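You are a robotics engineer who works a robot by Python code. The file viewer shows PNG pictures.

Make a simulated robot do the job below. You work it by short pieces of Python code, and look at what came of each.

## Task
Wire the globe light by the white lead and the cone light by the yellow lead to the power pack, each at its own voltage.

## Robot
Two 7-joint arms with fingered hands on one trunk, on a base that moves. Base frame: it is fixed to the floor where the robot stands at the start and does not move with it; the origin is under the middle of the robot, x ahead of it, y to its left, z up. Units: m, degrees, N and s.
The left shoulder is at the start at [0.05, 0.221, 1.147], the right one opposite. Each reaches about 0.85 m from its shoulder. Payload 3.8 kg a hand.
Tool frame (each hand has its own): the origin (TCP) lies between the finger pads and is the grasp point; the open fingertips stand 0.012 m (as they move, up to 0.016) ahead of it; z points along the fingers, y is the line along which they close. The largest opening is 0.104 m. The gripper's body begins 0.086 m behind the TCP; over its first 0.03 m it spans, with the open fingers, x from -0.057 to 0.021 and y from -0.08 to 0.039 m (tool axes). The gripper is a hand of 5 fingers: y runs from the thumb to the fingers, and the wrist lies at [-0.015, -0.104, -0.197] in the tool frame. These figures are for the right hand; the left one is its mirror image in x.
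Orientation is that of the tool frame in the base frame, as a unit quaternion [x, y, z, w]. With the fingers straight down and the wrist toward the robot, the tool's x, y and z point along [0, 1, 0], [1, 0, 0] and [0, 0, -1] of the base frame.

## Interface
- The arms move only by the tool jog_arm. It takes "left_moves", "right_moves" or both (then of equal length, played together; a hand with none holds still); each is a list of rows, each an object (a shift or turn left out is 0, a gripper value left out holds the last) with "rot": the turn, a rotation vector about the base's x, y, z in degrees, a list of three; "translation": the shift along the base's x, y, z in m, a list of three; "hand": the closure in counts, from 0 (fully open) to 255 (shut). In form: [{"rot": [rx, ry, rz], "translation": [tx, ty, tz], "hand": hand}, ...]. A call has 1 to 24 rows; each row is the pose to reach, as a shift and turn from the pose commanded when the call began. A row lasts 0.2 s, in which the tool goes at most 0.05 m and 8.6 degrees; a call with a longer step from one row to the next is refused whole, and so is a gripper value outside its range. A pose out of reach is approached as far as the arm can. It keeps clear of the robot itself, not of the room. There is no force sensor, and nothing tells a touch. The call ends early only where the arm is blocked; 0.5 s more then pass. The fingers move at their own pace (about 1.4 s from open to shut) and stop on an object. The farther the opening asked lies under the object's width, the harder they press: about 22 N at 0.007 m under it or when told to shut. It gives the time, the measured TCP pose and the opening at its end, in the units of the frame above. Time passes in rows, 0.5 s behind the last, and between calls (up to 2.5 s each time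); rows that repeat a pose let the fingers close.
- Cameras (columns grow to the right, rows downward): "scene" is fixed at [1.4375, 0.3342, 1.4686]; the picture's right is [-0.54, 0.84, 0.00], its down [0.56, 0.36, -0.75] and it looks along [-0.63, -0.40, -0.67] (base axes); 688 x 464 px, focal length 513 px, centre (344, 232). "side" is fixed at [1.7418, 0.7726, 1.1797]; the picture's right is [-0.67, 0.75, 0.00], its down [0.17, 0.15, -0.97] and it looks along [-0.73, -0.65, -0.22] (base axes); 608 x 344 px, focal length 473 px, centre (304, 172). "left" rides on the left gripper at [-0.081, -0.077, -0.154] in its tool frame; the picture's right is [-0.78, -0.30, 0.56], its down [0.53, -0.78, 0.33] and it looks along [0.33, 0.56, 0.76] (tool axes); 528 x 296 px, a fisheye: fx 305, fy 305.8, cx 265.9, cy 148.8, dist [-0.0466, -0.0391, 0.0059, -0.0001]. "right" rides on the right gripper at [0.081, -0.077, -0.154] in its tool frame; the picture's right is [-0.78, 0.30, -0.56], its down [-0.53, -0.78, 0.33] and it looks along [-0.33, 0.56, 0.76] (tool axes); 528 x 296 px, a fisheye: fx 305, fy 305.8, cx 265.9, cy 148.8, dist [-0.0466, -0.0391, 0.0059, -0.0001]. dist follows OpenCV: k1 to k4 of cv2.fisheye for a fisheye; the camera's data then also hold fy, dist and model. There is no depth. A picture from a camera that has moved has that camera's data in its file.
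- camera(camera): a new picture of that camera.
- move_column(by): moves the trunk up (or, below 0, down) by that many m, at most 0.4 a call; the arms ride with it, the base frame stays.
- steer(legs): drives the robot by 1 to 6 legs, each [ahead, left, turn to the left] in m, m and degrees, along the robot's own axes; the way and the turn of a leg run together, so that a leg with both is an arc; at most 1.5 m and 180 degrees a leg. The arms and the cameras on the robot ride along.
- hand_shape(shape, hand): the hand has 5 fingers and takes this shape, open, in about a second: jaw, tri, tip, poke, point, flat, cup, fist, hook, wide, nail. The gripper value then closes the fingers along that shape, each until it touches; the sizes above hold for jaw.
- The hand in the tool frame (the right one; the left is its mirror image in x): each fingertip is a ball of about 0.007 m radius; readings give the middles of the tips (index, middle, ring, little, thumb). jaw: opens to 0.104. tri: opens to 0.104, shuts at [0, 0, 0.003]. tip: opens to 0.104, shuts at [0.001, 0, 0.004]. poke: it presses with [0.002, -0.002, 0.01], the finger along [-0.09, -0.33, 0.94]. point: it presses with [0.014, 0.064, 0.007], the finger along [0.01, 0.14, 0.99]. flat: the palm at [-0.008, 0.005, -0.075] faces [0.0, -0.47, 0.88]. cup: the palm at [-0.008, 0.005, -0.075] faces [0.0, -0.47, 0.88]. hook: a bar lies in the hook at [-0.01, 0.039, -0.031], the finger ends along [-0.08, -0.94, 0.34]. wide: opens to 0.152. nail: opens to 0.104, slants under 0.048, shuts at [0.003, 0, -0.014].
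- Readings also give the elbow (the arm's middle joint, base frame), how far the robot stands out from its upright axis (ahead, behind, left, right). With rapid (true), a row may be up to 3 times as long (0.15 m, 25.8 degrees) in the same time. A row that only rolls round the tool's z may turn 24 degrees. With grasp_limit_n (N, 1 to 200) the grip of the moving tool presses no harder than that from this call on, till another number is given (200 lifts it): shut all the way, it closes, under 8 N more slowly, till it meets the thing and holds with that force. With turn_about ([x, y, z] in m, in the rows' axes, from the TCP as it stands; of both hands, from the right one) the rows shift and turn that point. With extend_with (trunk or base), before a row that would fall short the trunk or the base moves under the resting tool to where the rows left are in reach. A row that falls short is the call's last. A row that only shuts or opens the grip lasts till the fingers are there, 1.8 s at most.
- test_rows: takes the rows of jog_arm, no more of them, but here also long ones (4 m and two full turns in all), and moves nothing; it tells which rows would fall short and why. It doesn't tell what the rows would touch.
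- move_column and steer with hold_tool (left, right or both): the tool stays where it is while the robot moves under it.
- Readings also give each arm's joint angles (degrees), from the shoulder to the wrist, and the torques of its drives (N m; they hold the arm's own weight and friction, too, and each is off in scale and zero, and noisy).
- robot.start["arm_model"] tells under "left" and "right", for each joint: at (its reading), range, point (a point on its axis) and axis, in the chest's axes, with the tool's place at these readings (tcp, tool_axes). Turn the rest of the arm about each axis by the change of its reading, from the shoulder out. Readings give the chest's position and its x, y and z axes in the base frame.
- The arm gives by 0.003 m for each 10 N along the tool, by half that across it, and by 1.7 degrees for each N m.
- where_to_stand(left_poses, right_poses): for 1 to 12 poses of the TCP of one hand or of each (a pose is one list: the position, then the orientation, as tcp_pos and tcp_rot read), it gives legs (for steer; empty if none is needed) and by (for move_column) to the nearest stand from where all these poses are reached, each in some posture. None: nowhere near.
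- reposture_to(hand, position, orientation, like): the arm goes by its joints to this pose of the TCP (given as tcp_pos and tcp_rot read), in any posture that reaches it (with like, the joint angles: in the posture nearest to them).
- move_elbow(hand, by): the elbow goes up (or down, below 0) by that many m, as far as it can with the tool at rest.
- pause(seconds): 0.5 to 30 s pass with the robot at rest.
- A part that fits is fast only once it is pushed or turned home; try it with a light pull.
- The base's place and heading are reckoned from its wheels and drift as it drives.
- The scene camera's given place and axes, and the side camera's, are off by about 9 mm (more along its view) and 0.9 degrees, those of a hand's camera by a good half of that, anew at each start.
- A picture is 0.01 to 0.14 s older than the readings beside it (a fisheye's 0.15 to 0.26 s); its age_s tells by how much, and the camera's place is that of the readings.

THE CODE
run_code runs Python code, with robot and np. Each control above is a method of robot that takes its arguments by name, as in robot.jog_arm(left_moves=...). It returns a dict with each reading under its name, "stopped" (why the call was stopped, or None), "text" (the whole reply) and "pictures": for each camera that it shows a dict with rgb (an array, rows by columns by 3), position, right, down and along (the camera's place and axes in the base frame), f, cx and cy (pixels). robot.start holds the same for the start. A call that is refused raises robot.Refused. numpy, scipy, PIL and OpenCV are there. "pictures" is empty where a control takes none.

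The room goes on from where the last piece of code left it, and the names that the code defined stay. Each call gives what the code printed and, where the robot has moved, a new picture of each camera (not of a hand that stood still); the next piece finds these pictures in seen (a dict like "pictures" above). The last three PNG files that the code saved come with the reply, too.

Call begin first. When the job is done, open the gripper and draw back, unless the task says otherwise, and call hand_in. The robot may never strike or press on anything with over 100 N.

Request:
begin()

```text
The code runs in /workdir/runs/start0.
clock: 0.0
left_tcp_pos: [0.5591, 0.2082, 0.8956]
left_tcp_rot: [0.707, 0.707, -0.001, 0.0]
left_finger_gap: 0.1037
left_shape: jaw
left_fingertips: [[-0.0062, 0.0578, 0.0033], [0.0112, 0.0596, 0.0035], [0.0286, 0.0596, 0.0001], [0.0435, 0.0564, -0.0189], [-0.0002, -0.059, 0.0019]]
left_joint angles: [34.5, 22.1, -14.1, 109.4, 18.4, -92.9, 19.7]
left_joint torques: [12.31, 1.67, 2.42, 6.07, -0.26, 0.49, -0.1]
left_elbow: [0.1964, 0.3246, 0.9152]
right_tcp_pos: [0.4694, -0.2187, 0.9381]
right_tcp_rot: [0.707, 0.707, 0.0, 0.001]
right_finger_gap: 0.1037
right_shape: jaw
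right_fingertips: [[0.0063, 0.0579, 0.0026], [-0.01, 0.0592, 0.0044], [-0.0276, 0.0591, -0.0001], [-0.0432, 0.057, -0.0191], [-0.0001, -0.0593, 0.0021]]
right_joint angles: [48.3, 64.5, -38.5, 130.5, -131.8, 83.4, -127.4]
right_joint torques: [14.97, 5.94, 8.95, 0.8, -0.65, -0.34, -0.03]
right_elbow: [0.1636, -0.4765, 1.0519]
trunk travel left (down, up): [-0.225, 0.231]
robot x, y, heading: [0.0013, -0.0025, 0.2]
stands out: [0.635, 0.316, 0.393, 0.553]
chest position: [0.0112, -0.0003, 1.153]
chest axes: [[0.99, 0.0, -0.1411], [0.0, 1.0, 0.0], [0.1411, 0.0, 0.99]]
at 0 s; pictures: scene, right, left, side
```

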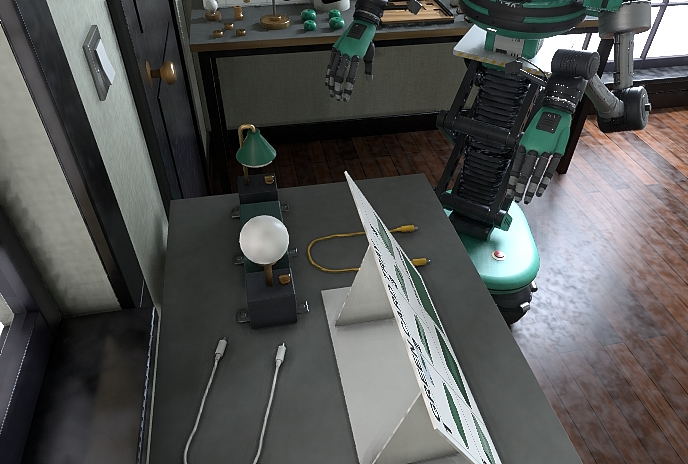

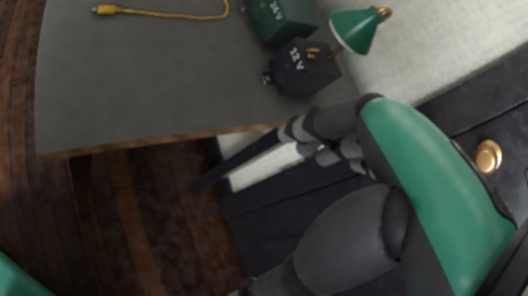

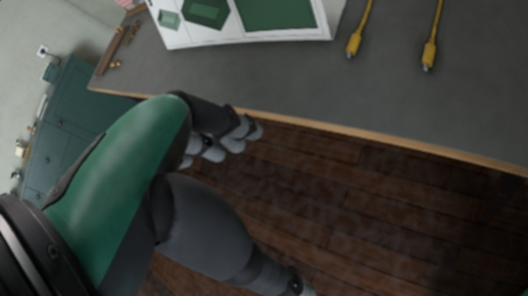

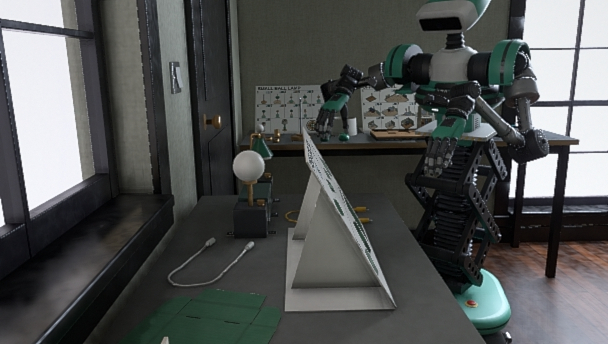

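```python
import numpy as np, cv2, json
from PIL import Image
S=robot.start
print(S.keys())
for k,v in S['pictures'].items():
    print(k,{a:(b if a!='rgb' else b.shape) for a,b in v.items()})
print(S['arm_model'])
def save(img,name,box=None,s=3):
    if box is not None:
        x0,y0,x1,y1=box
        img=img[y0:y1,x0:x1]
    im=cv2.resize(img,None,fx=s,fy=s,interpolation=cv2.INTER_CUBIC)
    Image.fromarray(im).save(name)
save(S['pictures']['scene']['rgb'],'a.png',(180,110,460,400),4)
save(S['pictures']['right']['rgb'],'b.png',None,2.5)
save(S['pictures']['side']['rgb'],'c.png',(140,100,440,344),4)
```

```text
dict_keys(['stopped', 'text', 'clock', 'left_tcp_pos', 'left_tcp_rot', 'left_finger_gap', 'left_shape', 'left_fingertips', 'left_joint angles', 'left_joint torques', 'left_elbow', 'right_tcp_pos', 'right_tcp_rot', 'right_finger_gap', 'right_shape', 'right_fingertips', 'right_joint angles', 'right_joint torques', 'right_elbow', 'trunk travel left (down, up)', 'robot x, y, heading', 'stands out', 'chest position', 'chest axes', 'pictures', 'arm_model'])
scene {'position': array([1.4375, 0.3342, 1.4686]), 'right': array([-0.5378,  0.8431,  0.    ]), 'down': array([ 0.5609,  0.3579, -0.7465]), 'along': array([-0.6293, -0.4015, -0.6654]), 'f': 513.4, 'cx': 344.0, 'cy': 232.0, 'age_s': 0.045, 'rgb': (464, 688, 3)}
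right {'position': array([ 0.3927, -0.136 ,  1.0931]), 'right': array([ 0.297 , -0.7768,  0.5552]), 'down': array([-0.7773, -0.5345, -0.3319]), 'along': array([ 0.5546, -0.333 , -0.7625]), 'f': 305.0, 'cx': 265.9, 'cy': 148.8, 'fy': 305.8, 'dist': array([-0.0466, -0.0391,  0.0059, -0.0001]), 'model': 'fisheye', 'age_s': 0.245, 'rgb': (296, 528, 3)}
left {'position': array([0.4839, 0.1249, 1.0515]), 'right': array([-0.2961, -0.7758, -0.5571]), 'down': array([-0.7776,  0.5346, -0.3311]), 'along': array([ 0.5547,  0.3351, -0.7616]), 'f': 305.0, 'cx': 265.9, 'cy': 148.8, 'fy': 305.8, 'dist': array([-0.0466, -0.0391,  0.0059, -0.0001]), 'model': 'fisheye', 'age_s': 0.223, 'rgb': (296, 528, 3)}
side {'position': array([1.7418, 0.7726, 1.1797]), 'right': array([-0.6662,  0.7458,  0.    ]), 'down': array([ 0.1669,  0.1491, -0.9746]), 'along': array([-0.7269, -0.6493, -0.2238]), 'f': 472.6, 'cx': 304.0, 'cy': 172.0, 'age_s': 0.027, 'rgb': (344, 608, 3)}
{'left': {'at': [34.54, 22.12, -14.07, 109.39, 18.35, -92.86, 19.75], 'range': [[-66.0, 170.0], [-23.0, 147.0], [-147.0, 147.0], [2.0, 144.0], [-164.0, 164.0], [-115.0, 115.0], [-172.0, 172.0]], 'point': [[0.0397, 0.1521, 0.0002], [0.0397, 0.2211, 0.0002], [0.0857, 0.2541, -0.0666], [0.2183, 0.3244, -0.2085], [0.3072, 0.2973, -0.1516], [0.4473, 0.222, 0.0048], [0.4863, 0.222, -0.034]], 'axis': [[0.0, -1.0, 0.0], [0.8236, 0.0, 0.5672], [-0.5255, -0.3765, 0.763], [0.0069, -0.8986, -0.4387], [-0.628, 0.3375, -0.7012], [-0.2385, -0.9412, -0.2394], [-0.7085, 0.0, 0.7057]], 'slides': [False, False, False, False, False, False, False], 'tcp': [0.5786, 0.207, -0.1757], 'tool_axes': [[0.0, 1.0, 0.0], [0.99, 0.0, 0.1412], [0.1412, 0.0, -0.99]]}, 'right': {'at': [48.28, 64.5, -38.46, 130.46, -131.83, 83.43, -127.38], 'range': [[-66.0, 170.0],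 [-23.0, 147.0], [-147.0, 147.0], [2.0, 144.0], [-164.0, 164.0], [-115.0, 115.0], [-172.0, 172.0]], 'point': [[0.0397, -0.152, 0.0002], [0.0397, -0.2211, 0.0002], [0.0679, -0.3001, -0.0249], [0.1613, -0.4767, -0.0771], [0.2398, -0.4091, -0.0432], [0.3528, -0.233, 0.0341], [0.3918, -0.233, -0.0047]], 'axis': [[0.0, -1.0, 0.0], [-0.6653, 0.0, -0.7466], [0.3214, -0.9026, -0.2864], [-0.1138, -0.337, 0.9346], [0.5067, 0.7894, 0.3464], [-0.5608, 0.607, -0.563], [0.7085, -0.0001, -0.7058]], 'slides': [False, False, False, False, False, False, False], 'tcp': [0.4841, -0.218, -0.1465], 'tool_axes': [[0.0001, 1.0, -0.0001], [0.99, -0.0001, 0.1411], [0.1411, -0.0001, -0.99]]}}
at 0 s; pictures: a.png, b.png, c.png
```

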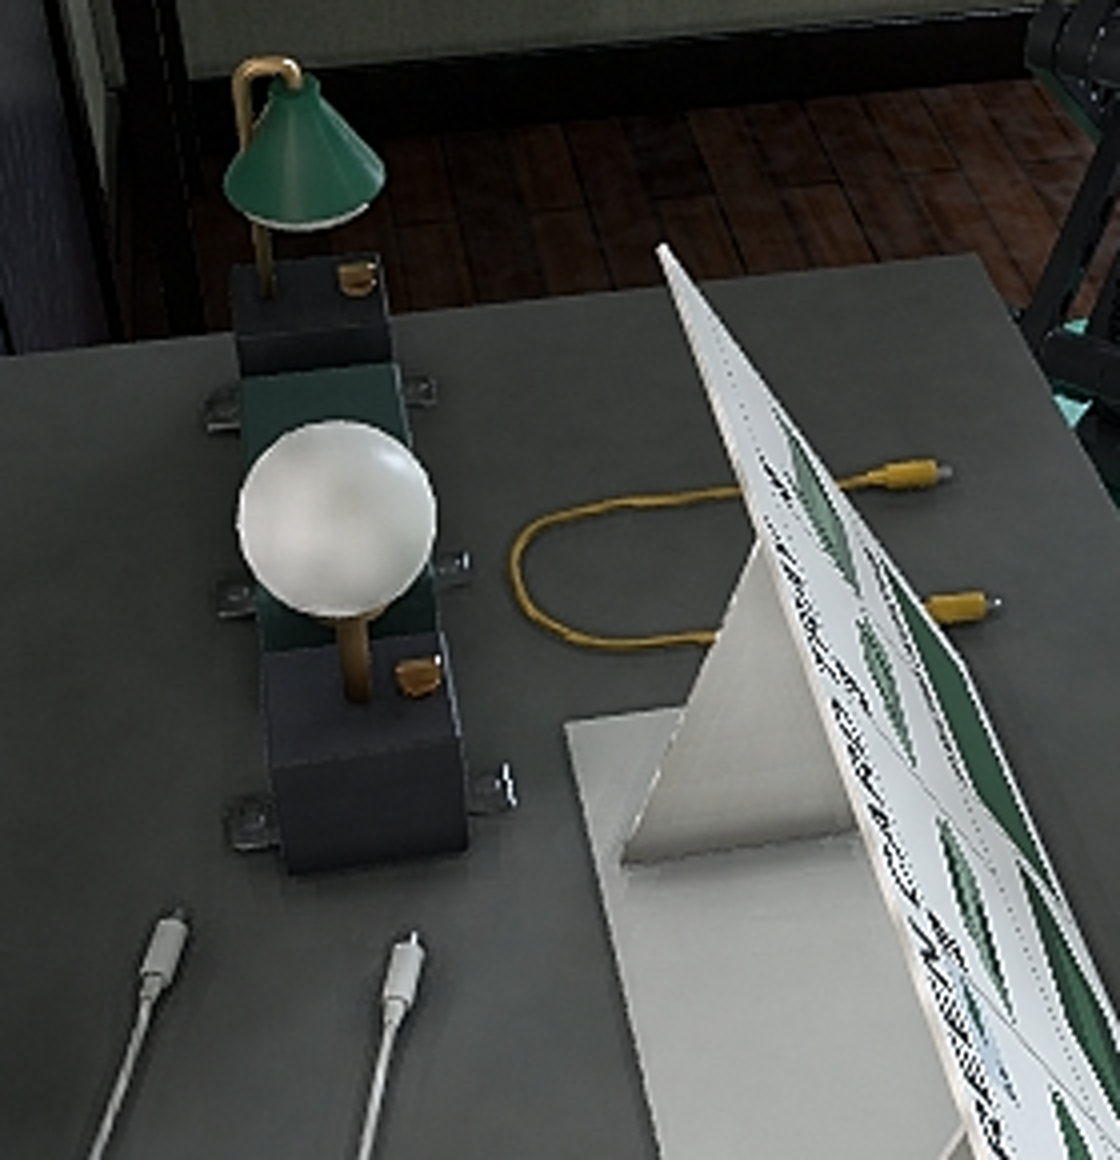

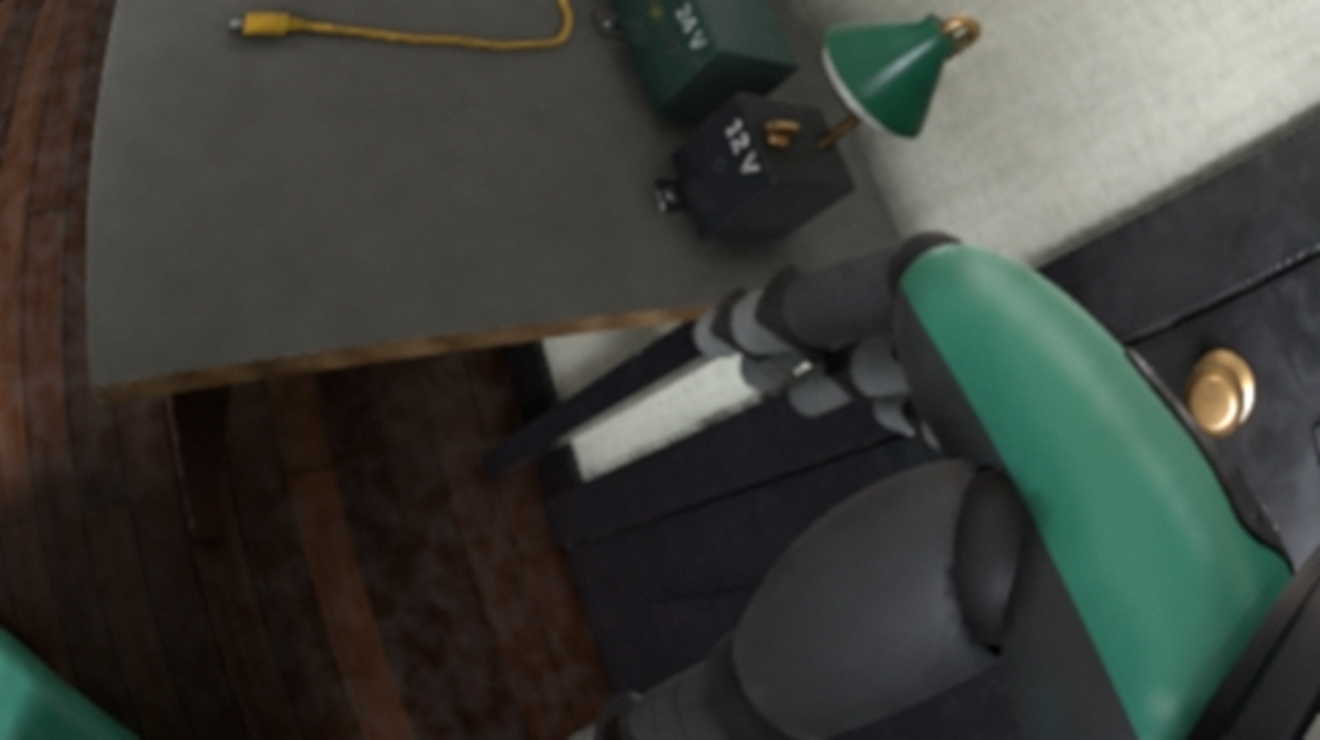

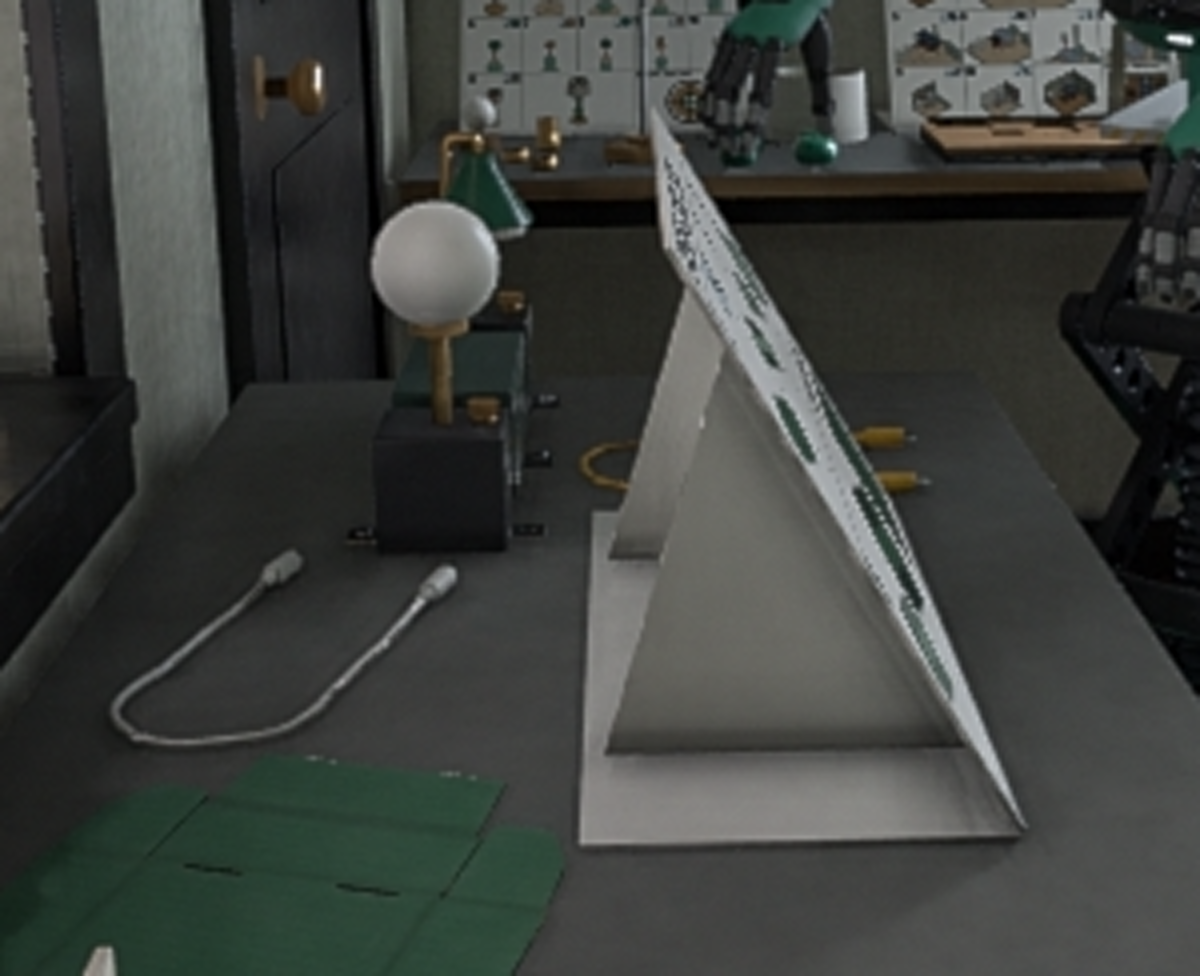

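```python
from scipy.spatial.transform import Rotation as R
np.set_printoptions(precision=4,suppress=True)
def ray(c,px):
    u,v=px
    if c.get('model')=='fisheye':
        x=(u-c['cx'])/c['f']; y=(v-c['cy'])/c['fy']
        td=np.hypot(x,y); k=c['dist']; t=td
        for _ in range(20):
            f=t*(1+k[0]*t**2+k[1]*t**4+k[2]*t**6+k[3]*t**8)-td
            df=1+3*k[0]*t**2+5*k[1]*t**4+7*k[2]*t**6+9*k[3]*t**8
            t-=f/df
        s=np.sin(t)/td if td>1e-9 else 1
        d=np.array([x*s,y*s,np.cos(t)])
    else:
        d=np.array([(u-c['cx'])/c['f'],(v-c['cy'])/c['f'],1.])
    w=d[0]*np.array(c['right'])+d[1]*np.array(c['down'])+d[2]*np.array(c['along'])
    return np.array(c['position']),w/np.linalg.norm(w)
def proj(c,P):
    P=np.asarray(P,float)
    d=P-c['position']
    x=d@c['right'];y=d@c['down'];z=d@c['along']
    if c.get('model')=='fisheye':
        r=np.hypot(x,y);t=np.arctan2(r,z);k=c['dist']
        td=t*(1+k[0]*t**2+k[1]*t**4+k[2]*t**6+k[3]*t**8)
        s=td/np.maximum(r,1e-12)
        return np.stack([c['cx']+c['f']*x*s,c['cy']+c['fy']*y*s],-1)
    return np.stack([c['cx']+c['f']*x/z,c['cy']+c['f']*y/z],-1)
def tri(obs):
    A=np.zeros((3,3));b=np.zeros(3);L=[]
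    for c,px in obs:
        o,d=ray(c,px);M=np.eye(3)-np.outer(d,d);A+=M;b+=M@o
    P=np.linalg.solve(A,b)
    return P,[np.round(proj(c,P)-np.array(px),1) for c,px in obs]
def onz(c,px,z):
    o,d=ray(c,px);return o+d*(z-o[2])/d[2]
P0=S['pictures']
sc,sd,rc,lc=P0['scene'],P0['side'],P0['right'],P0['left']
A=lambda x,y:(180+x/4-.375,110+y/4-.375)
C=lambda x,y:(140+x/4-.375,100+y/4-.375)
B=lambda x,y:(x/2.5-.3,y/2.5-.3)
print('yel far plug',tri([(sc,A(910,474)),(sd,C(882,437)),(rc,B(267,24)),(lc,(429,55))]))
print('yel near plug',tri([(sc,A(957,606)),(sd,C(898,482)),(lc,(354,44))]))
print('white a',tri([(sc,A(165,950)),(sd,C(283,567))]))
print('white b',tri([(sc,A(404,975)),(sd,C(440,582))]))
print('globe',tri([(sc,A(337,518)),(sd,C(435,263))]))
print('table corner',tri([(sc,A(975,255)),(sd,C(972,372)),(rc,B(95,385))]))
print('board top far',tri([(sc,A(661,245)),(sd,C(654,105))]))
print('board base',tri([(sc,A(567,724)),(sd,C(593,513))]))
print('cone top',tri([(sc,A(292,80)),(sd,C(478,152)),(rc,B(942,38))]))
print('globe switch',tri([(sc,A(418,678)),(sd,C(484,410))]))
print('cone switch',tri([(sc,A(357,280)),(sd,C(511,302)),(rc,B(782,132))]))
```

```text
yel far plug (array([0.6742, 0.0239, 0.7668]), [array([ 8.2, -3.5]), array([-2.8,  2.4]), array([4.5, 2.3]), array([-2.1, -2.4])])
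yel near plug (array([0.7505, 0.0855, 0.7658]), [array([ 7.2, -3.3]), array([-4.6,  2.7]), array([ 0. , -1.8])])
white a (array([ 1.1151, -0.0975,  0.7711]), [array([ 6.7, -1.9]), array([-4.7,  0.3])])
white b (array([ 1.0726, -0.0073,  0.7722]), [array([ 6.7, -2.1]), array([-4.8,  0.6])])
globe (array([ 1.0089, -0.0739,  0.9398]), [array([ 5.9, -1.7]), array([-3.9,  0.5])])
table corner (array([ 0.461 , -0.0377,  0.7587]), [array([ 8.5, -4. ]), array([-2.8,  2.4]), array([ 8.4, -0.1])])
board top far (array([0.8962, 0.0015, 1.0291]), [array([ 6.3, -2.2]), array([-3.9,  1.2])])
board base (array([ 0.9217, -0.0307,  0.7673]), [array([ 6.1, -1.9]), array([-4.5,  0.9])])
cone top (array([ 0.7871, -0.2778,  0.9589]), [array([ 5.6, -2.6]), array([-4.,  1.]), array([-0.8, -0.3])])
globe switch (array([ 0.9921, -0.0545,  0.8475]), [array([ 6.6, -2. ]), array([-4.6,  0.7])])
cone switch (array([ 0.7756, -0.2595,  0.8419]), [array([ 5.9, -3.2]), array([-4.5,  1.4]), array([-0.8, -0.7])])
at 0 s; pictures: none, as the robot has not moved
```

```python
from scipy.spatial.transform import Slerp
R0=R.from_matrix(np.array([[0,1,0],[1,0,0],[0,0,-1.]]).T)
def ori(yaw,pitch=0,roll=0):
    # roll about the heading axis, pitch>0 raises fingers forward
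    return R.from_euler('z',yaw,degrees=True)*R.from_euler('x',roll,degrees=True)*R.from_euler('y',-pitch,degrees=True)*R0
ST={'last':S}
def upd(r):
    ST['last']=r
    if r.get('stopped'): print('STOPPED:',r['stopped'])
    return r
def pose(h):
    r=ST['last'];return np.array(r[h+'_tcp_pos']),R.from_quat(r[h+'_tcp_rot'])
def mkrows(h,pos,rot=None,step=0.04,astep=7.5,hand=None,p0=None,r0=None):
    if p0 is None: p0,r0=pose(h)
    if rot is None: rot=r0
    d=np.array(pos)-p0; rv=(rot*r0.inv()).as_rotvec(degrees=True)
    n=int(max(1,np.ceil(np.linalg.norm(d)/step),np.ceil(np.linalg.norm(rv)/astep)))
    rows=[]
    for i in range(1,n+1):
        row={'translation':(d*i/n).tolist(),'rot':(rv*i/n).tolist()}
        if hand is not None: row['hand']=hand
        rows.append(row)
    return rows
def goto(h,pos,rot=None,step=0.04,astep=7.5,hand=None,verbose=True,**kw):
    if rot is None: rot=pose(h)[1]
    for it in range(4):
        rows=mkrows(h,pos,rot,step,astep,hand)
        r=upd(robot.jog_arm(**{h+'_moves':rows[:24]},**kw))
        if len(rows)<=24 or r.get('stopped'): break
    p,q=pose(h)
    if verbose: print(h,'at',p,'err mm',np.round((p-pos)*1000,1),'deg',round((q*rot.inv()).magnitude()*57.3,2),'gap',r[h+'_finger_gap'],'J',r[h+'_joint angles'])
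    return r
def test(h,pos,rot):
    rows=mkrows(h,pos,rot,0.1,20)
    r=robot.test_rows(**{h+'_moves':rows});print(r['text']);return r
SH={}
def shot(cam,name=None):
    r=robot.camera(camera=cam)
    c=dict(r['pictures'][cam]);c['cam']=cam
    L=ST['last']
    if cam in('left','right'):
        c['tp'],c['tr']=pose(cam)
    c['state']={k:v for k,v in L.items() if k not in('pictures','text','arm_model')}
    if name: SH[name]=c
    return c
test('right',[0.665,-0.08,0.94],ori(-20,20))
r=goto('right',[0.665,-0.08,0.94],ori(-20,20))
print(r['text'])
c=shot('right','r1');save(c['rgb'],'a.png',None,2.5)
```

```text
every row is in reach
right fingertips at the last pose, as now bent (base frame): [[0.72, -0.093, 0.958], [0.715, -0.109, 0.957], [0.708, -0.125, 0.961], [0.695, -0.136, 0.978], [0.614, -0.061, 0.919]]
right at [ 0.664  -0.0794  0.9393] err mm [-1.   0.6 -0.7] deg 0.4 gap 0.1037 J [83.6, 23.7, -80.4, 86.5, -159.5, 84.2, -97.0]
clock: 1.9
left_tcp_pos: [0.5586, 0.2068, 0.896]
left_tcp_rot: [0.707, 0.707, -0.001, 0.0]
left_finger_gap: 0.1037
left_shape: jaw
left_fingertips: [[-0.0062, 0.0578, 0.0033], [0.0112, 0.0596, 0.0035], [0.0286, 0.0596, 0.0001], [0.0435, 0.0564, -0.0189], [-0.0002, -0.059, 0.0019]]
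left_joint angles: [34.6, 22.1, -14.1, 109.4, 18.3, -92.9, 19.7]
left_joint torques: [12.41, 1.29, 2.35, 6.11, -0.27, 0.43, 0.02]
left_elbow: [0.1964, 0.3246, 0.9152]
right_tcp_pos: [0.664, -0.0794, 0.9393]
right_tcp_rot: [0.806, 0.566, 0.099, 0.139]
right_finger_gap: 0.1037
right_shape: jaw
right_fingertips: [[0.0063, 0.0579, 0.0026], [-0.01, 0.0592, 0.0044], [-0.0276, 0.0591, -0.0001], [-0.0432, 0.057, -0.0191], [-0.0001, -0.0593, 0.0021]]
right_joint angles: [83.6, 23.7, -80.4, 86.5, -159.5, 84.2, -97.0]
right_joint torques: [24.68, 0.36, 9.84, 1.18, -1.28, -0.14, 0.02]
right_elbow: [0.3206, -0.313, 1.0814]
right joints allow a turn about the tool's z of: [80.0, -60.0]
trunk travel left (down, up): [-0.225, 0.231]
robot x, y, heading: [0.0013, -0.0025, 0.2]
stands out: [0.731, 0.316, 0.393, 0.382]
chest position: [0.0113, -0.0001, 1.1525]
chest axes: [[0.99, 0.0, -0.1411], [0.0001, 1.0, 0.0005], [0.1411, -0.0006, 0.99]]
at 2 s; pictures: scene, right, side, a.png
```

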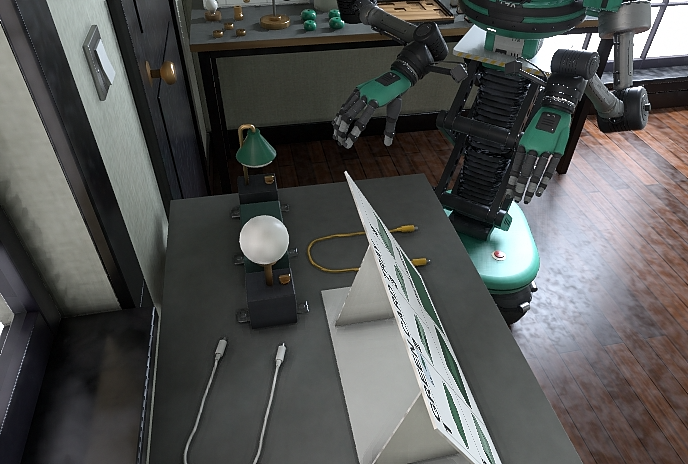

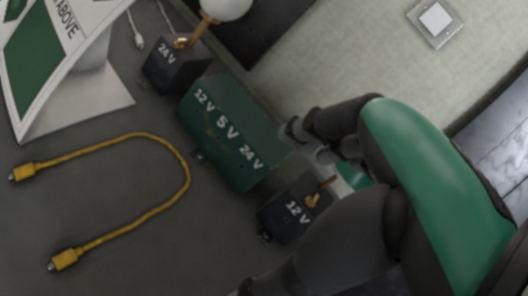

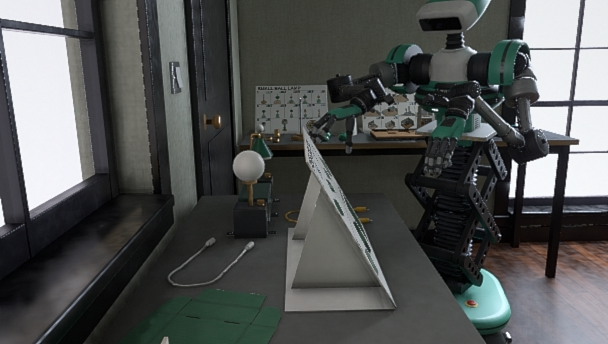

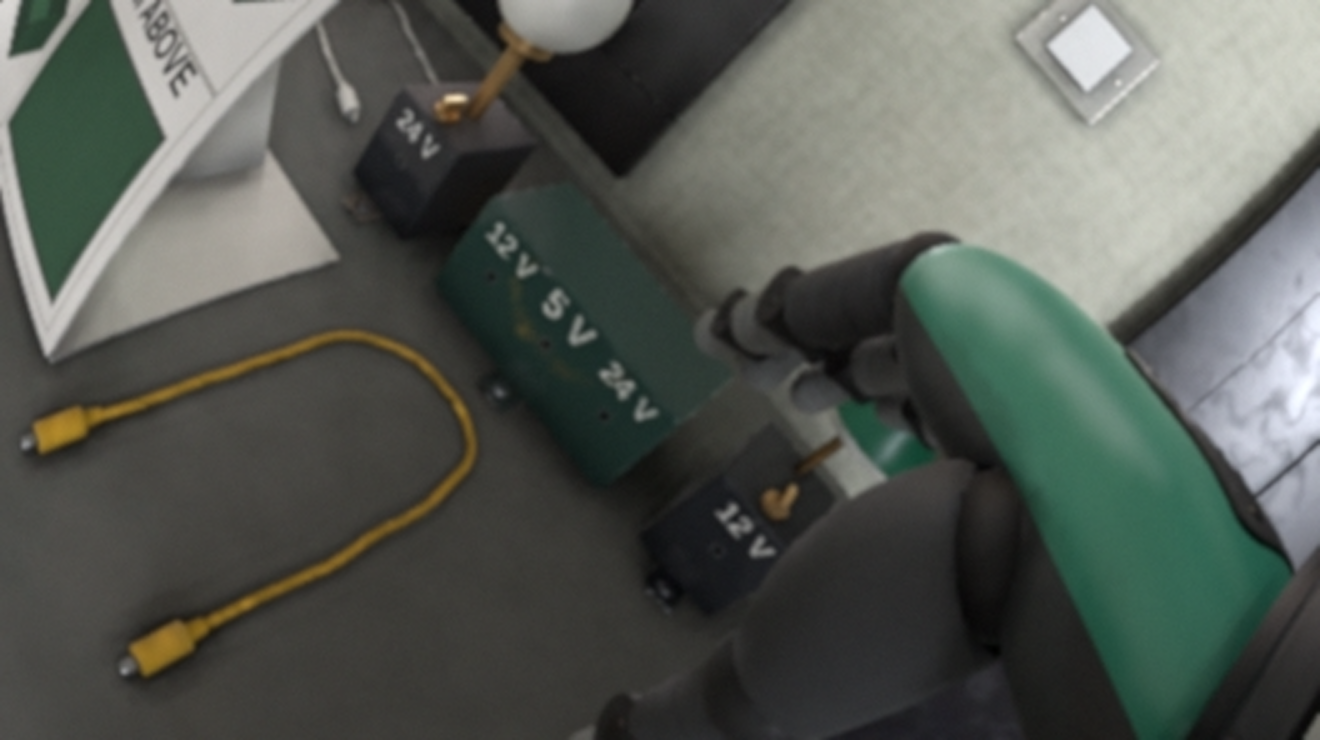

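```python
r=goto('right',[0.70,-0.06,0.88],ori(-30,25))
c=shot('right','r2');save(c['rgb'],'a.png',None,2.5)
r=goto('right',[0.66,-0.13,0.90],ori(0,25))
c=shot('right','r3');save(c['rgb'],'b.png',None,2.5)
```

```text
right at [ 0.7004 -0.06    0.8799] err mm [ 0.4  0.  -0.1] deg 0.3 gap 0.1037 J [86.6, 8.3, -95.7, 63.5, -160.3, 81.6, -81.4]
right at [ 0.6617 -0.1307  0.8996] err mm [ 1.7 -0.7 -0.4] deg 0.13 gap 0.1037 J [97.7, 41.1, -107.5, 97.8, -160.7, 53.3, -88.2]
at 4 s; pictures: scene, right, side, a.png, b.png
```

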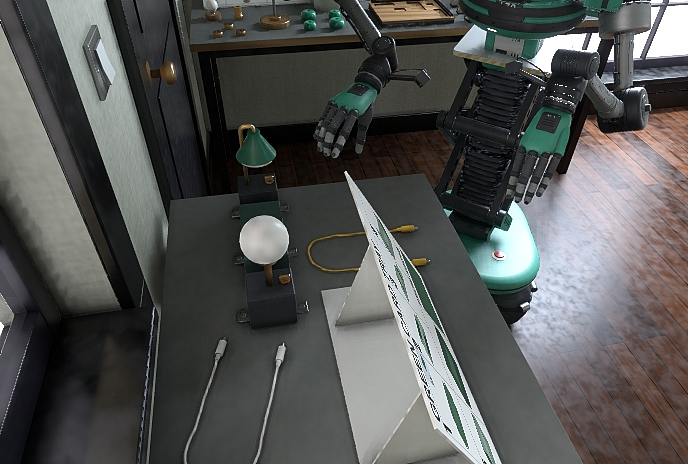

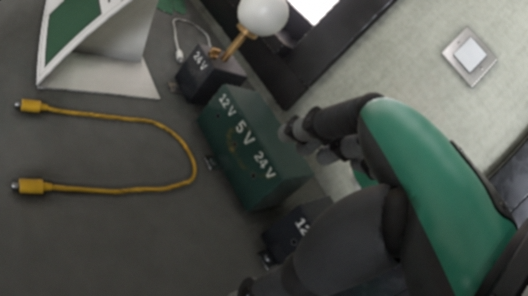

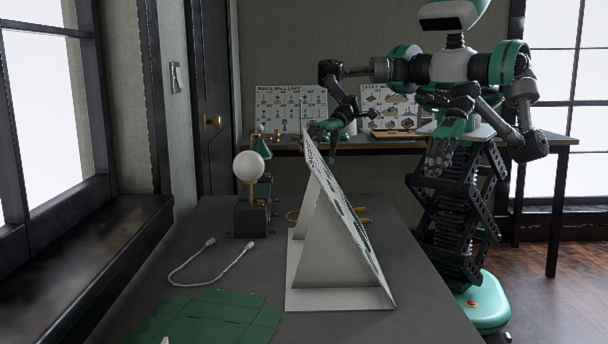

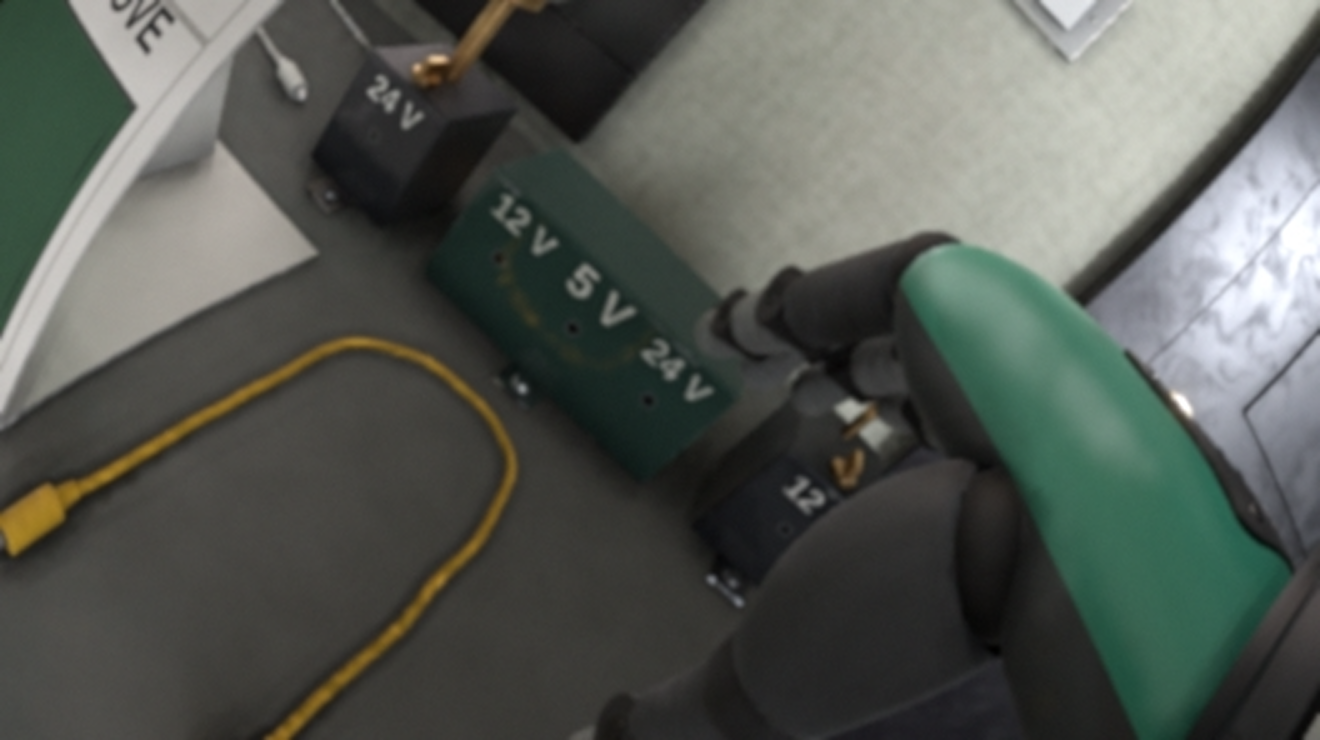

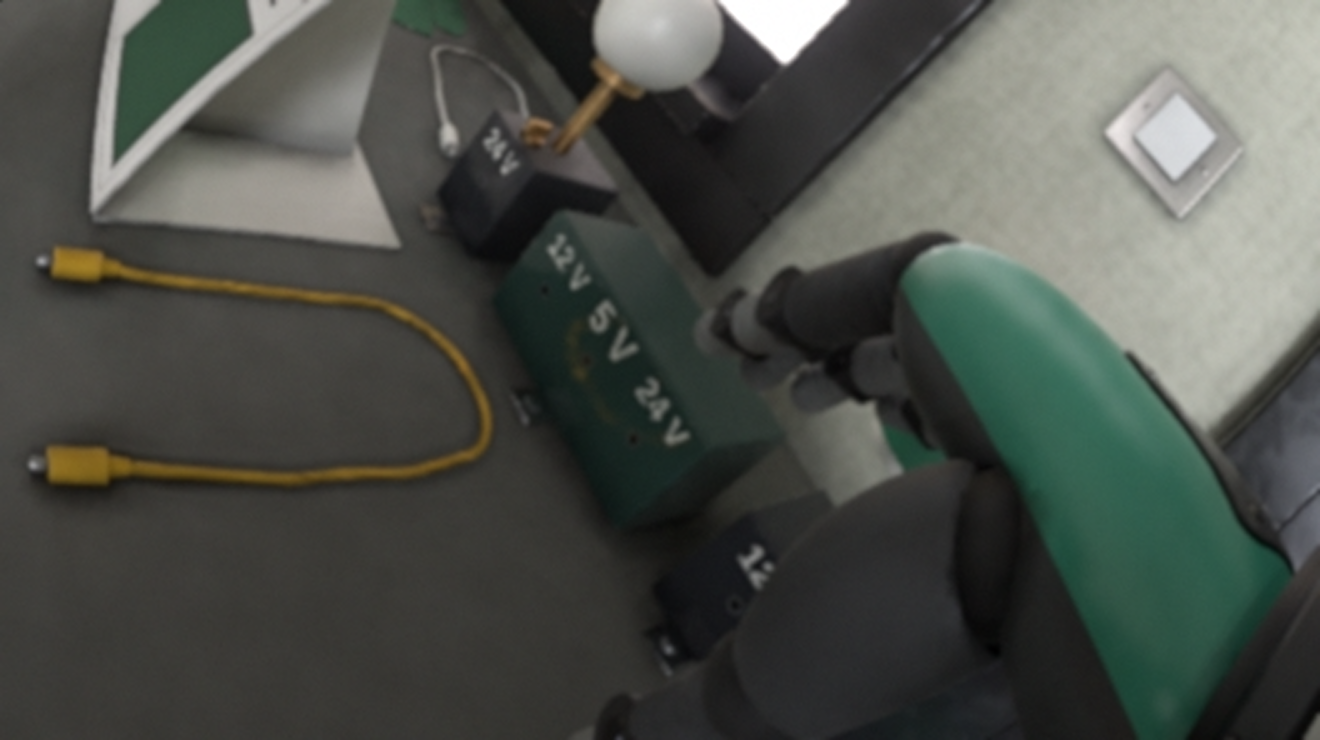

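```python
from scipy.optimize import least_squares
for k,n in(('scene','sc0'),('side','sd0'),('right','r0'),('left','l0')):
    c=dict(P0[k]);c['cam']=k
    if k in('left','right'): c['tp']=np.array(S[k+'_tcp_pos']);c['tr']=R.from_quat(S[k+'_tcp_rot'])
    SH[n]=c
CAL={k:np.zeros(6) for k in('left','right','scene','side')}
def cal(c,e=None,e2=None):
    if e is None:e=CAL[c['cam']]
    M=np.array([c['right'],c['down'],c['along']]).T
    U,_,Vt=np.linalg.svd(M);M=U@Vt
    d=dict(c)
    if e2 is not None: e=e+e2
    d['position']=np.array(c['position'])+M@e[:3]
    M2=M@R.from_rotvec(e[3:]).as_matrix()
    d['right'],d['down'],d['along']=M2.T
    return d
OBS={}
def add(img,f,**pts):
    for k,v in pts.items(): OBS[(img,k)]=f(*v)
I=lambda x,y:(x,y)
add('r1',B,p12=(492,275),p5=(546,344),p24=(604,416),cs=(716,550),gs=(401,160),bf=(51,360),bb=(338,260),yn=(26,441),yf=(126,668),wb=(354,117),s1=(1016,40),s2=(1094,124),s3=(1158,63))
add('r2',B,p12=(499,258),p5=(573,327),p24=(648,400),cs=(784,529),gs=(374,136),bb=(317,254),bf=(1,428),wb=(303,97),s2=(1071,60))
add('r3',B,p12=(545,289),p5=(587,360),p24=(633,440),cs=(735,605),bf=(94,220),bb=(400,247),yn=(41,263),yf=(35,464),wb=(452,154),s1=(1104,132),s2=(1181,217),s3=(1243,150),gl=(657,30))
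add('r0',B,cs=(719,166),yf=(234,25),tc=(92,385))
add('sc0',A,bb=(567,724),yf=(950,472),yn=(998,603),wb=(414,934),gl=(337,518),tc=(975,255),wa=(180,908),bt=(661,245))
add('sd0',C,bb=(593,513),yf=(915,438),yn=(928,482),gl=(435,263),tc=(972,372),bt=(654,105),wa=(296,553))
add('l0',I,yf=(426,70),yn=(348,58),bf=(334,40))
def BA(OBS,verbose=True,sig=0.7,extra=None):
    names=sorted({k for _,k in OBS if sum(1 for _,kk in OBS if kk==k)>=2})
    cams=list(CAL)
    X0=[tri([(cal(SH[i]),px) for (i,kk),px in OBS.items() if kk==k])[0] for k in names]
    imgs=sorted({i for i,_ in OBS})
    himgs=[i for i in imgs if SH[i]['cam'] in('left','right')]
    x0=np.concatenate([np.concatenate([CAL[k] for k in cams]),np.zeros(6*len(himgs)),np.ravel(X0)])
    pri={'left':(.003,.005),'right':(.003,.005),'scene':(.007,.011),'side':(.007,.011)}
    def un(x):
        E=dict(zip(cams,x[:24].reshape(4,6)));H=dict(zip(himgs,x[24:24+6*len(himgs)].reshape(-1,6)))
        return E,H,dict(zip(names,x[24+6*len(himgs):].reshape(-1,3)))
    keys=[(i,k) for (i,k) in OBS if k in names]
    def res(x):
        E,H,X=un(x)
        cc={i:cal(SH[i],E[SH[i]['cam']],H.get(i)) for i in imgs}
        r=[(proj(cc[i],X[k])-OBS[(i,k)])/sig for i,k in keys]
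        r+=[E[k]/np.repeat(pri[k],3) for k in cams]+[H[i]/np.repeat([.0004,.001],3) for i in himgs]
        if extra: r.append(extra(X))
        return np.concatenate(r)
    s=least_squares(res,x0,loss='soft_l1',f_scale=2,x_scale=0.001)
    E,H,X=un(s.x);r=res(s.x)[:2*len(keys)].reshape(-1,2)*sig
    cov=np.linalg.inv(s.jac.T@s.jac);sdv=np.sqrt(np.diag(cov))[24+6*len(himgs):].reshape(-1,3)
    if verbose:
        print('rms',np.sqrt((r**2).mean()))
        for k,rr in zip(keys,r):
            if np.abs(rr).max()>1.3:print('  big',k,rr)
        for k in cams:print(k,E[k][:3]*1000,np.degrees(E[k][3:]))
        for k,sv in zip(names,sdv):print(k,X[k],np.round(sv*1000,1))
    return E,X
E,X=BA(OBS);CAL.update(E)
```

```text
rms 0.3617062250672938
left [-0.7863  0.5429 -1.5688] [ 0.0116 -0.099  -0.05  ]
right [-0.791  -1.8488  8.4594] [-0.0607  0.1834 -0.3163]
scene [ 0.9491 -1.6255 -4.3485] [0.567  0.9835 0.5077]
side [-1.4638  0.8292  3.3713] [-0.0486 -0.0805  0.7373]
bb [ 0.9094 -0.0329  0.7656] [1.9 1.9 2.8]
bf [0.7805 0.1062 0.7622] [2.3 2.1 3.6]
bt [ 0.8824 -0.0003  1.0283] [4.4 3.4 3.4]
cs [ 0.7537 -0.2459  0.8039] [1.9 1.9 3.3]
gl [ 0.9964 -0.0775  0.9388] [2.7 2.  2.6]
gs [ 0.9678 -0.0496  0.8047] [8.2 3.1 5.3]
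p12 [ 0.8965 -0.1131  0.8052] [3.  2.1 3.2]
p24 [ 0.8231 -0.1813  0.8043] [2.3 2.2 3.2]
p5 [ 0.8603 -0.1473  0.8049] [2.6 2.2 3.2]
s1 [ 0.9942 -0.3408  1.1057] [7.8 6.2 3.4]
s2 [ 0.9426 -0.4032  1.1101] [4.8 5.5 3.5]
s3 [ 0.9415 -0.4024  1.187 ] [7.1 7.4 4.6]
tc [ 0.457  -0.0339  0.7619] [2.1 2.2 4. ]
wa [ 1.0856 -0.1121  0.77  ] [3.4 3.9 4.6]
wb [ 1.0452 -0.0198  0.7715] [2.3 2.1 2.9]
yf [0.6554 0.0406 0.7683] [1.7 1.9 3. ]
yn [0.7334 0.105  0.7677] [1.9 2.  3. ]
at 4 s; pictures: none, as the robot has not moved
```

```python
TH=np.radians(42.9);O=np.array([0.457,-0.034,0]);U=np.array([np.cos(TH),np.sin(TH),0]);V=np.array([np.sin(TH),-np.cos(TH),0]);Z=np.array([0,0,1.])
def T(u,v,z):return O+u*U+v*V+z*Z
def iT(P):P=np.asarray(P)-O;return np.stack([P@U,P@V,P@Z],-1)
for k in X:print(k,iT(X[k]))
sd=cal(SH['sd0']);sc=cal(SH['sc0'])
for n,px in(('board near back',(285,310)),('board near front',(396,306)),('wloop',(170,282)),('wloop2',(185,286)),('card',(207,289))):print(n,iT(onz(sd,px,0.764)))
print('back corner',iT(onz(sc,(171,200),0.762)),iT(onz(sc,(147,460),0.762)),iT(onz(sc,(582,460),0.762)))
goto('right',[0.55,-0.13,1.0],ori(0,10))
ims=[]
for shp in('tri','nail','tip'):
    r=upd(robot.hand_shape(shape=shp,hand='left'));print(shp,r['left_finger_gap'],r['left_fingertips'])
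    for hv in(180,220,255):
        r=upd(robot.jog_arm(left_moves=[{'hand':hv}]));print('  ',hv,r['left_finger_gap'],r['left_fingertips'])
        if hv==220:
            ims.append(np.hstack([cv2.resize(shot('left')['rgb'],(792,444)),cv2.resize(shot('scene')['rgb'][60:220,470:630],(444,444),interpolation=cv2.INTER_CUBIC),cv2.resize(shot('side')['rgb'][85:195,395:505],(444,444),interpolation=cv2.INTER_CUBIC)]))
save(np.vstack(ims),'a.png',None,1)
```

```text
bb [0.3322 0.3071 0.7656]
bf [0.3324 0.1175 0.7622]
bt [0.3346 0.2649 1.0283]
cs [0.0731 0.3572 0.8039]
gl [0.3655 0.399  0.9388]
gs [0.3636 0.3591 0.8047]
p12 [0.2681 0.3571 0.8052]
p24 [0.1679 0.3571 0.8043]
p5 [0.2183 0.3575 0.8049]
s1 [0.1847 0.5904 1.1057]
s2 [0.1044 0.601  1.1101]
s3 [0.1042 0.5997 1.187 ]
tc [ 0.0001 -0.0001  0.7619]
wa [0.4073 0.4851 0.77  ]
wb [0.4405 0.39   0.7715]
yf [0.1962 0.0804 0.7683]
yn [0.2971 0.0863 0.7677]
board near back [0.7464 0.3075 0.764 ]
board near front [0.7413 0.1144 0.764 ]
wloop [0.6287 0.5346 0.764 ]
wloop2 [0.6473 0.5012 0.764 ]
card [0.6618 0.4565 0.764 ]
back corner [-0.0086  0.5944  0.762 ] [0.5945 0.5974 0.762 ] [0.7136 0.0022 0.762 ]
right at [ 0.548  -0.1304  1.0017] err mm [-2.  -0.4  1.7] deg 0.36 gap 0.1038 J [115.7, 51.0, -103.6, 118.2, -125.5, 69.1, -103.4]
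tri 0.1021 [[-0.0096, 0.0569, 0.003], [0.0096, 0.0591, 0.0044], [0.0258, -0.0065, -0.0529], [0.0364, -0.0088, -0.057], [-0.0002, -0.059, 0.0019]]
   180 0.0312 [[-0.0098, 0.0208, 0.0032], [0.009, 0.0219, 0.0044], [0.0259, -0.0069, -0.0545], [0.0354, -0.0081, -0.0614], [0.0002, -0.0223, 0.0031]]
   220 0.014 [[-0.0094, 0.0132, 0.0029], [0.009, 0.0116, 0.0036], [0.0259, -0.0069, -0.0545], [0.0354, -0.0081, -0.0614], [0.0, -0.0123, 0.0014]]
   255 0.0 [[-0.0093, 0.0041, 0.0045], [0.0092, 0.003, 0.0039], [0.0249, -0.0077, -0.0557], [0.0354, -0.0081, -0.0614], [0.0009, -0.0053, 0.0018]]
nail 0.0949 [[-0.001, 0.0542, 0.0032], [0.0082, -0.0051, -0.0452], [0.0249, -0.0077, -0.0557], [0.0354, -0.0081, -0.0614], [0.0, -0.0515, 0.0038]]
   180 0.0305 [[-0.0021, 0.0219, -0.0128], [0.009, -0.0033, -0.0477], [0.0251, -0.0076, -0.0554], [0.036, -0.0073, -0.0618], [-0.0023, -0.0233, -0.0149]]
   220 0.013 [[-0.0023, 0.0143, -0.0137], [0.0088, -0.0028, -0.047], [0.0247, -0.0072, -0.0561], [0.0364, -0.009, -0.0623], [-0.0032, -0.0141, -0.0152]]
   255 0.0 [[-0.0037, 0.0041, -0.0131], [0.0092, -0.0032, -0.0486], [0.0253, -0.0074, -0.0577], [0.0364, -0.0084, -0.0624], [-0.0027, -0.0069, -0.0141]]
tip 0.0981 [[0.0004, 0.0561, 0.0034], [0.0095, -0.0033, -0.047], [0.0255, -0.0076, -0.056], [0.0358, -0.0079, -0.0611], [-0.0012, -0.0542, 0.0032]]
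   180 0.0291 [[-0.0016, 0.0178, 0.0034], [0.0088, -0.0043, -0.0482], [0.0251, -0.0072, -0.0558], [0.0358, -0.0079, -0.0611], [-0.0002, -0.02, 0.0018]]
   220 0.0115 [[-0.0012, 0.011, 0.0047], [0.0088, -0.0043, -0.0482], [0.0251, -0.0072, -0.0558], [0.0358, -0.0079, -0.0611], [-0.0005, -0.0131, 0.0026]]
   255 0.0001 [[-0.0028, 0.0025, 0.004], [0.0085, -0.0035, -0.0489], [0.0254, -0.0068, -0.0583], [0.0361, -0.0076, -0.0637], [0.0018, -0.0064, 0.0034]]
at 22 s; pictures: scene, right, left, side, a.png
```

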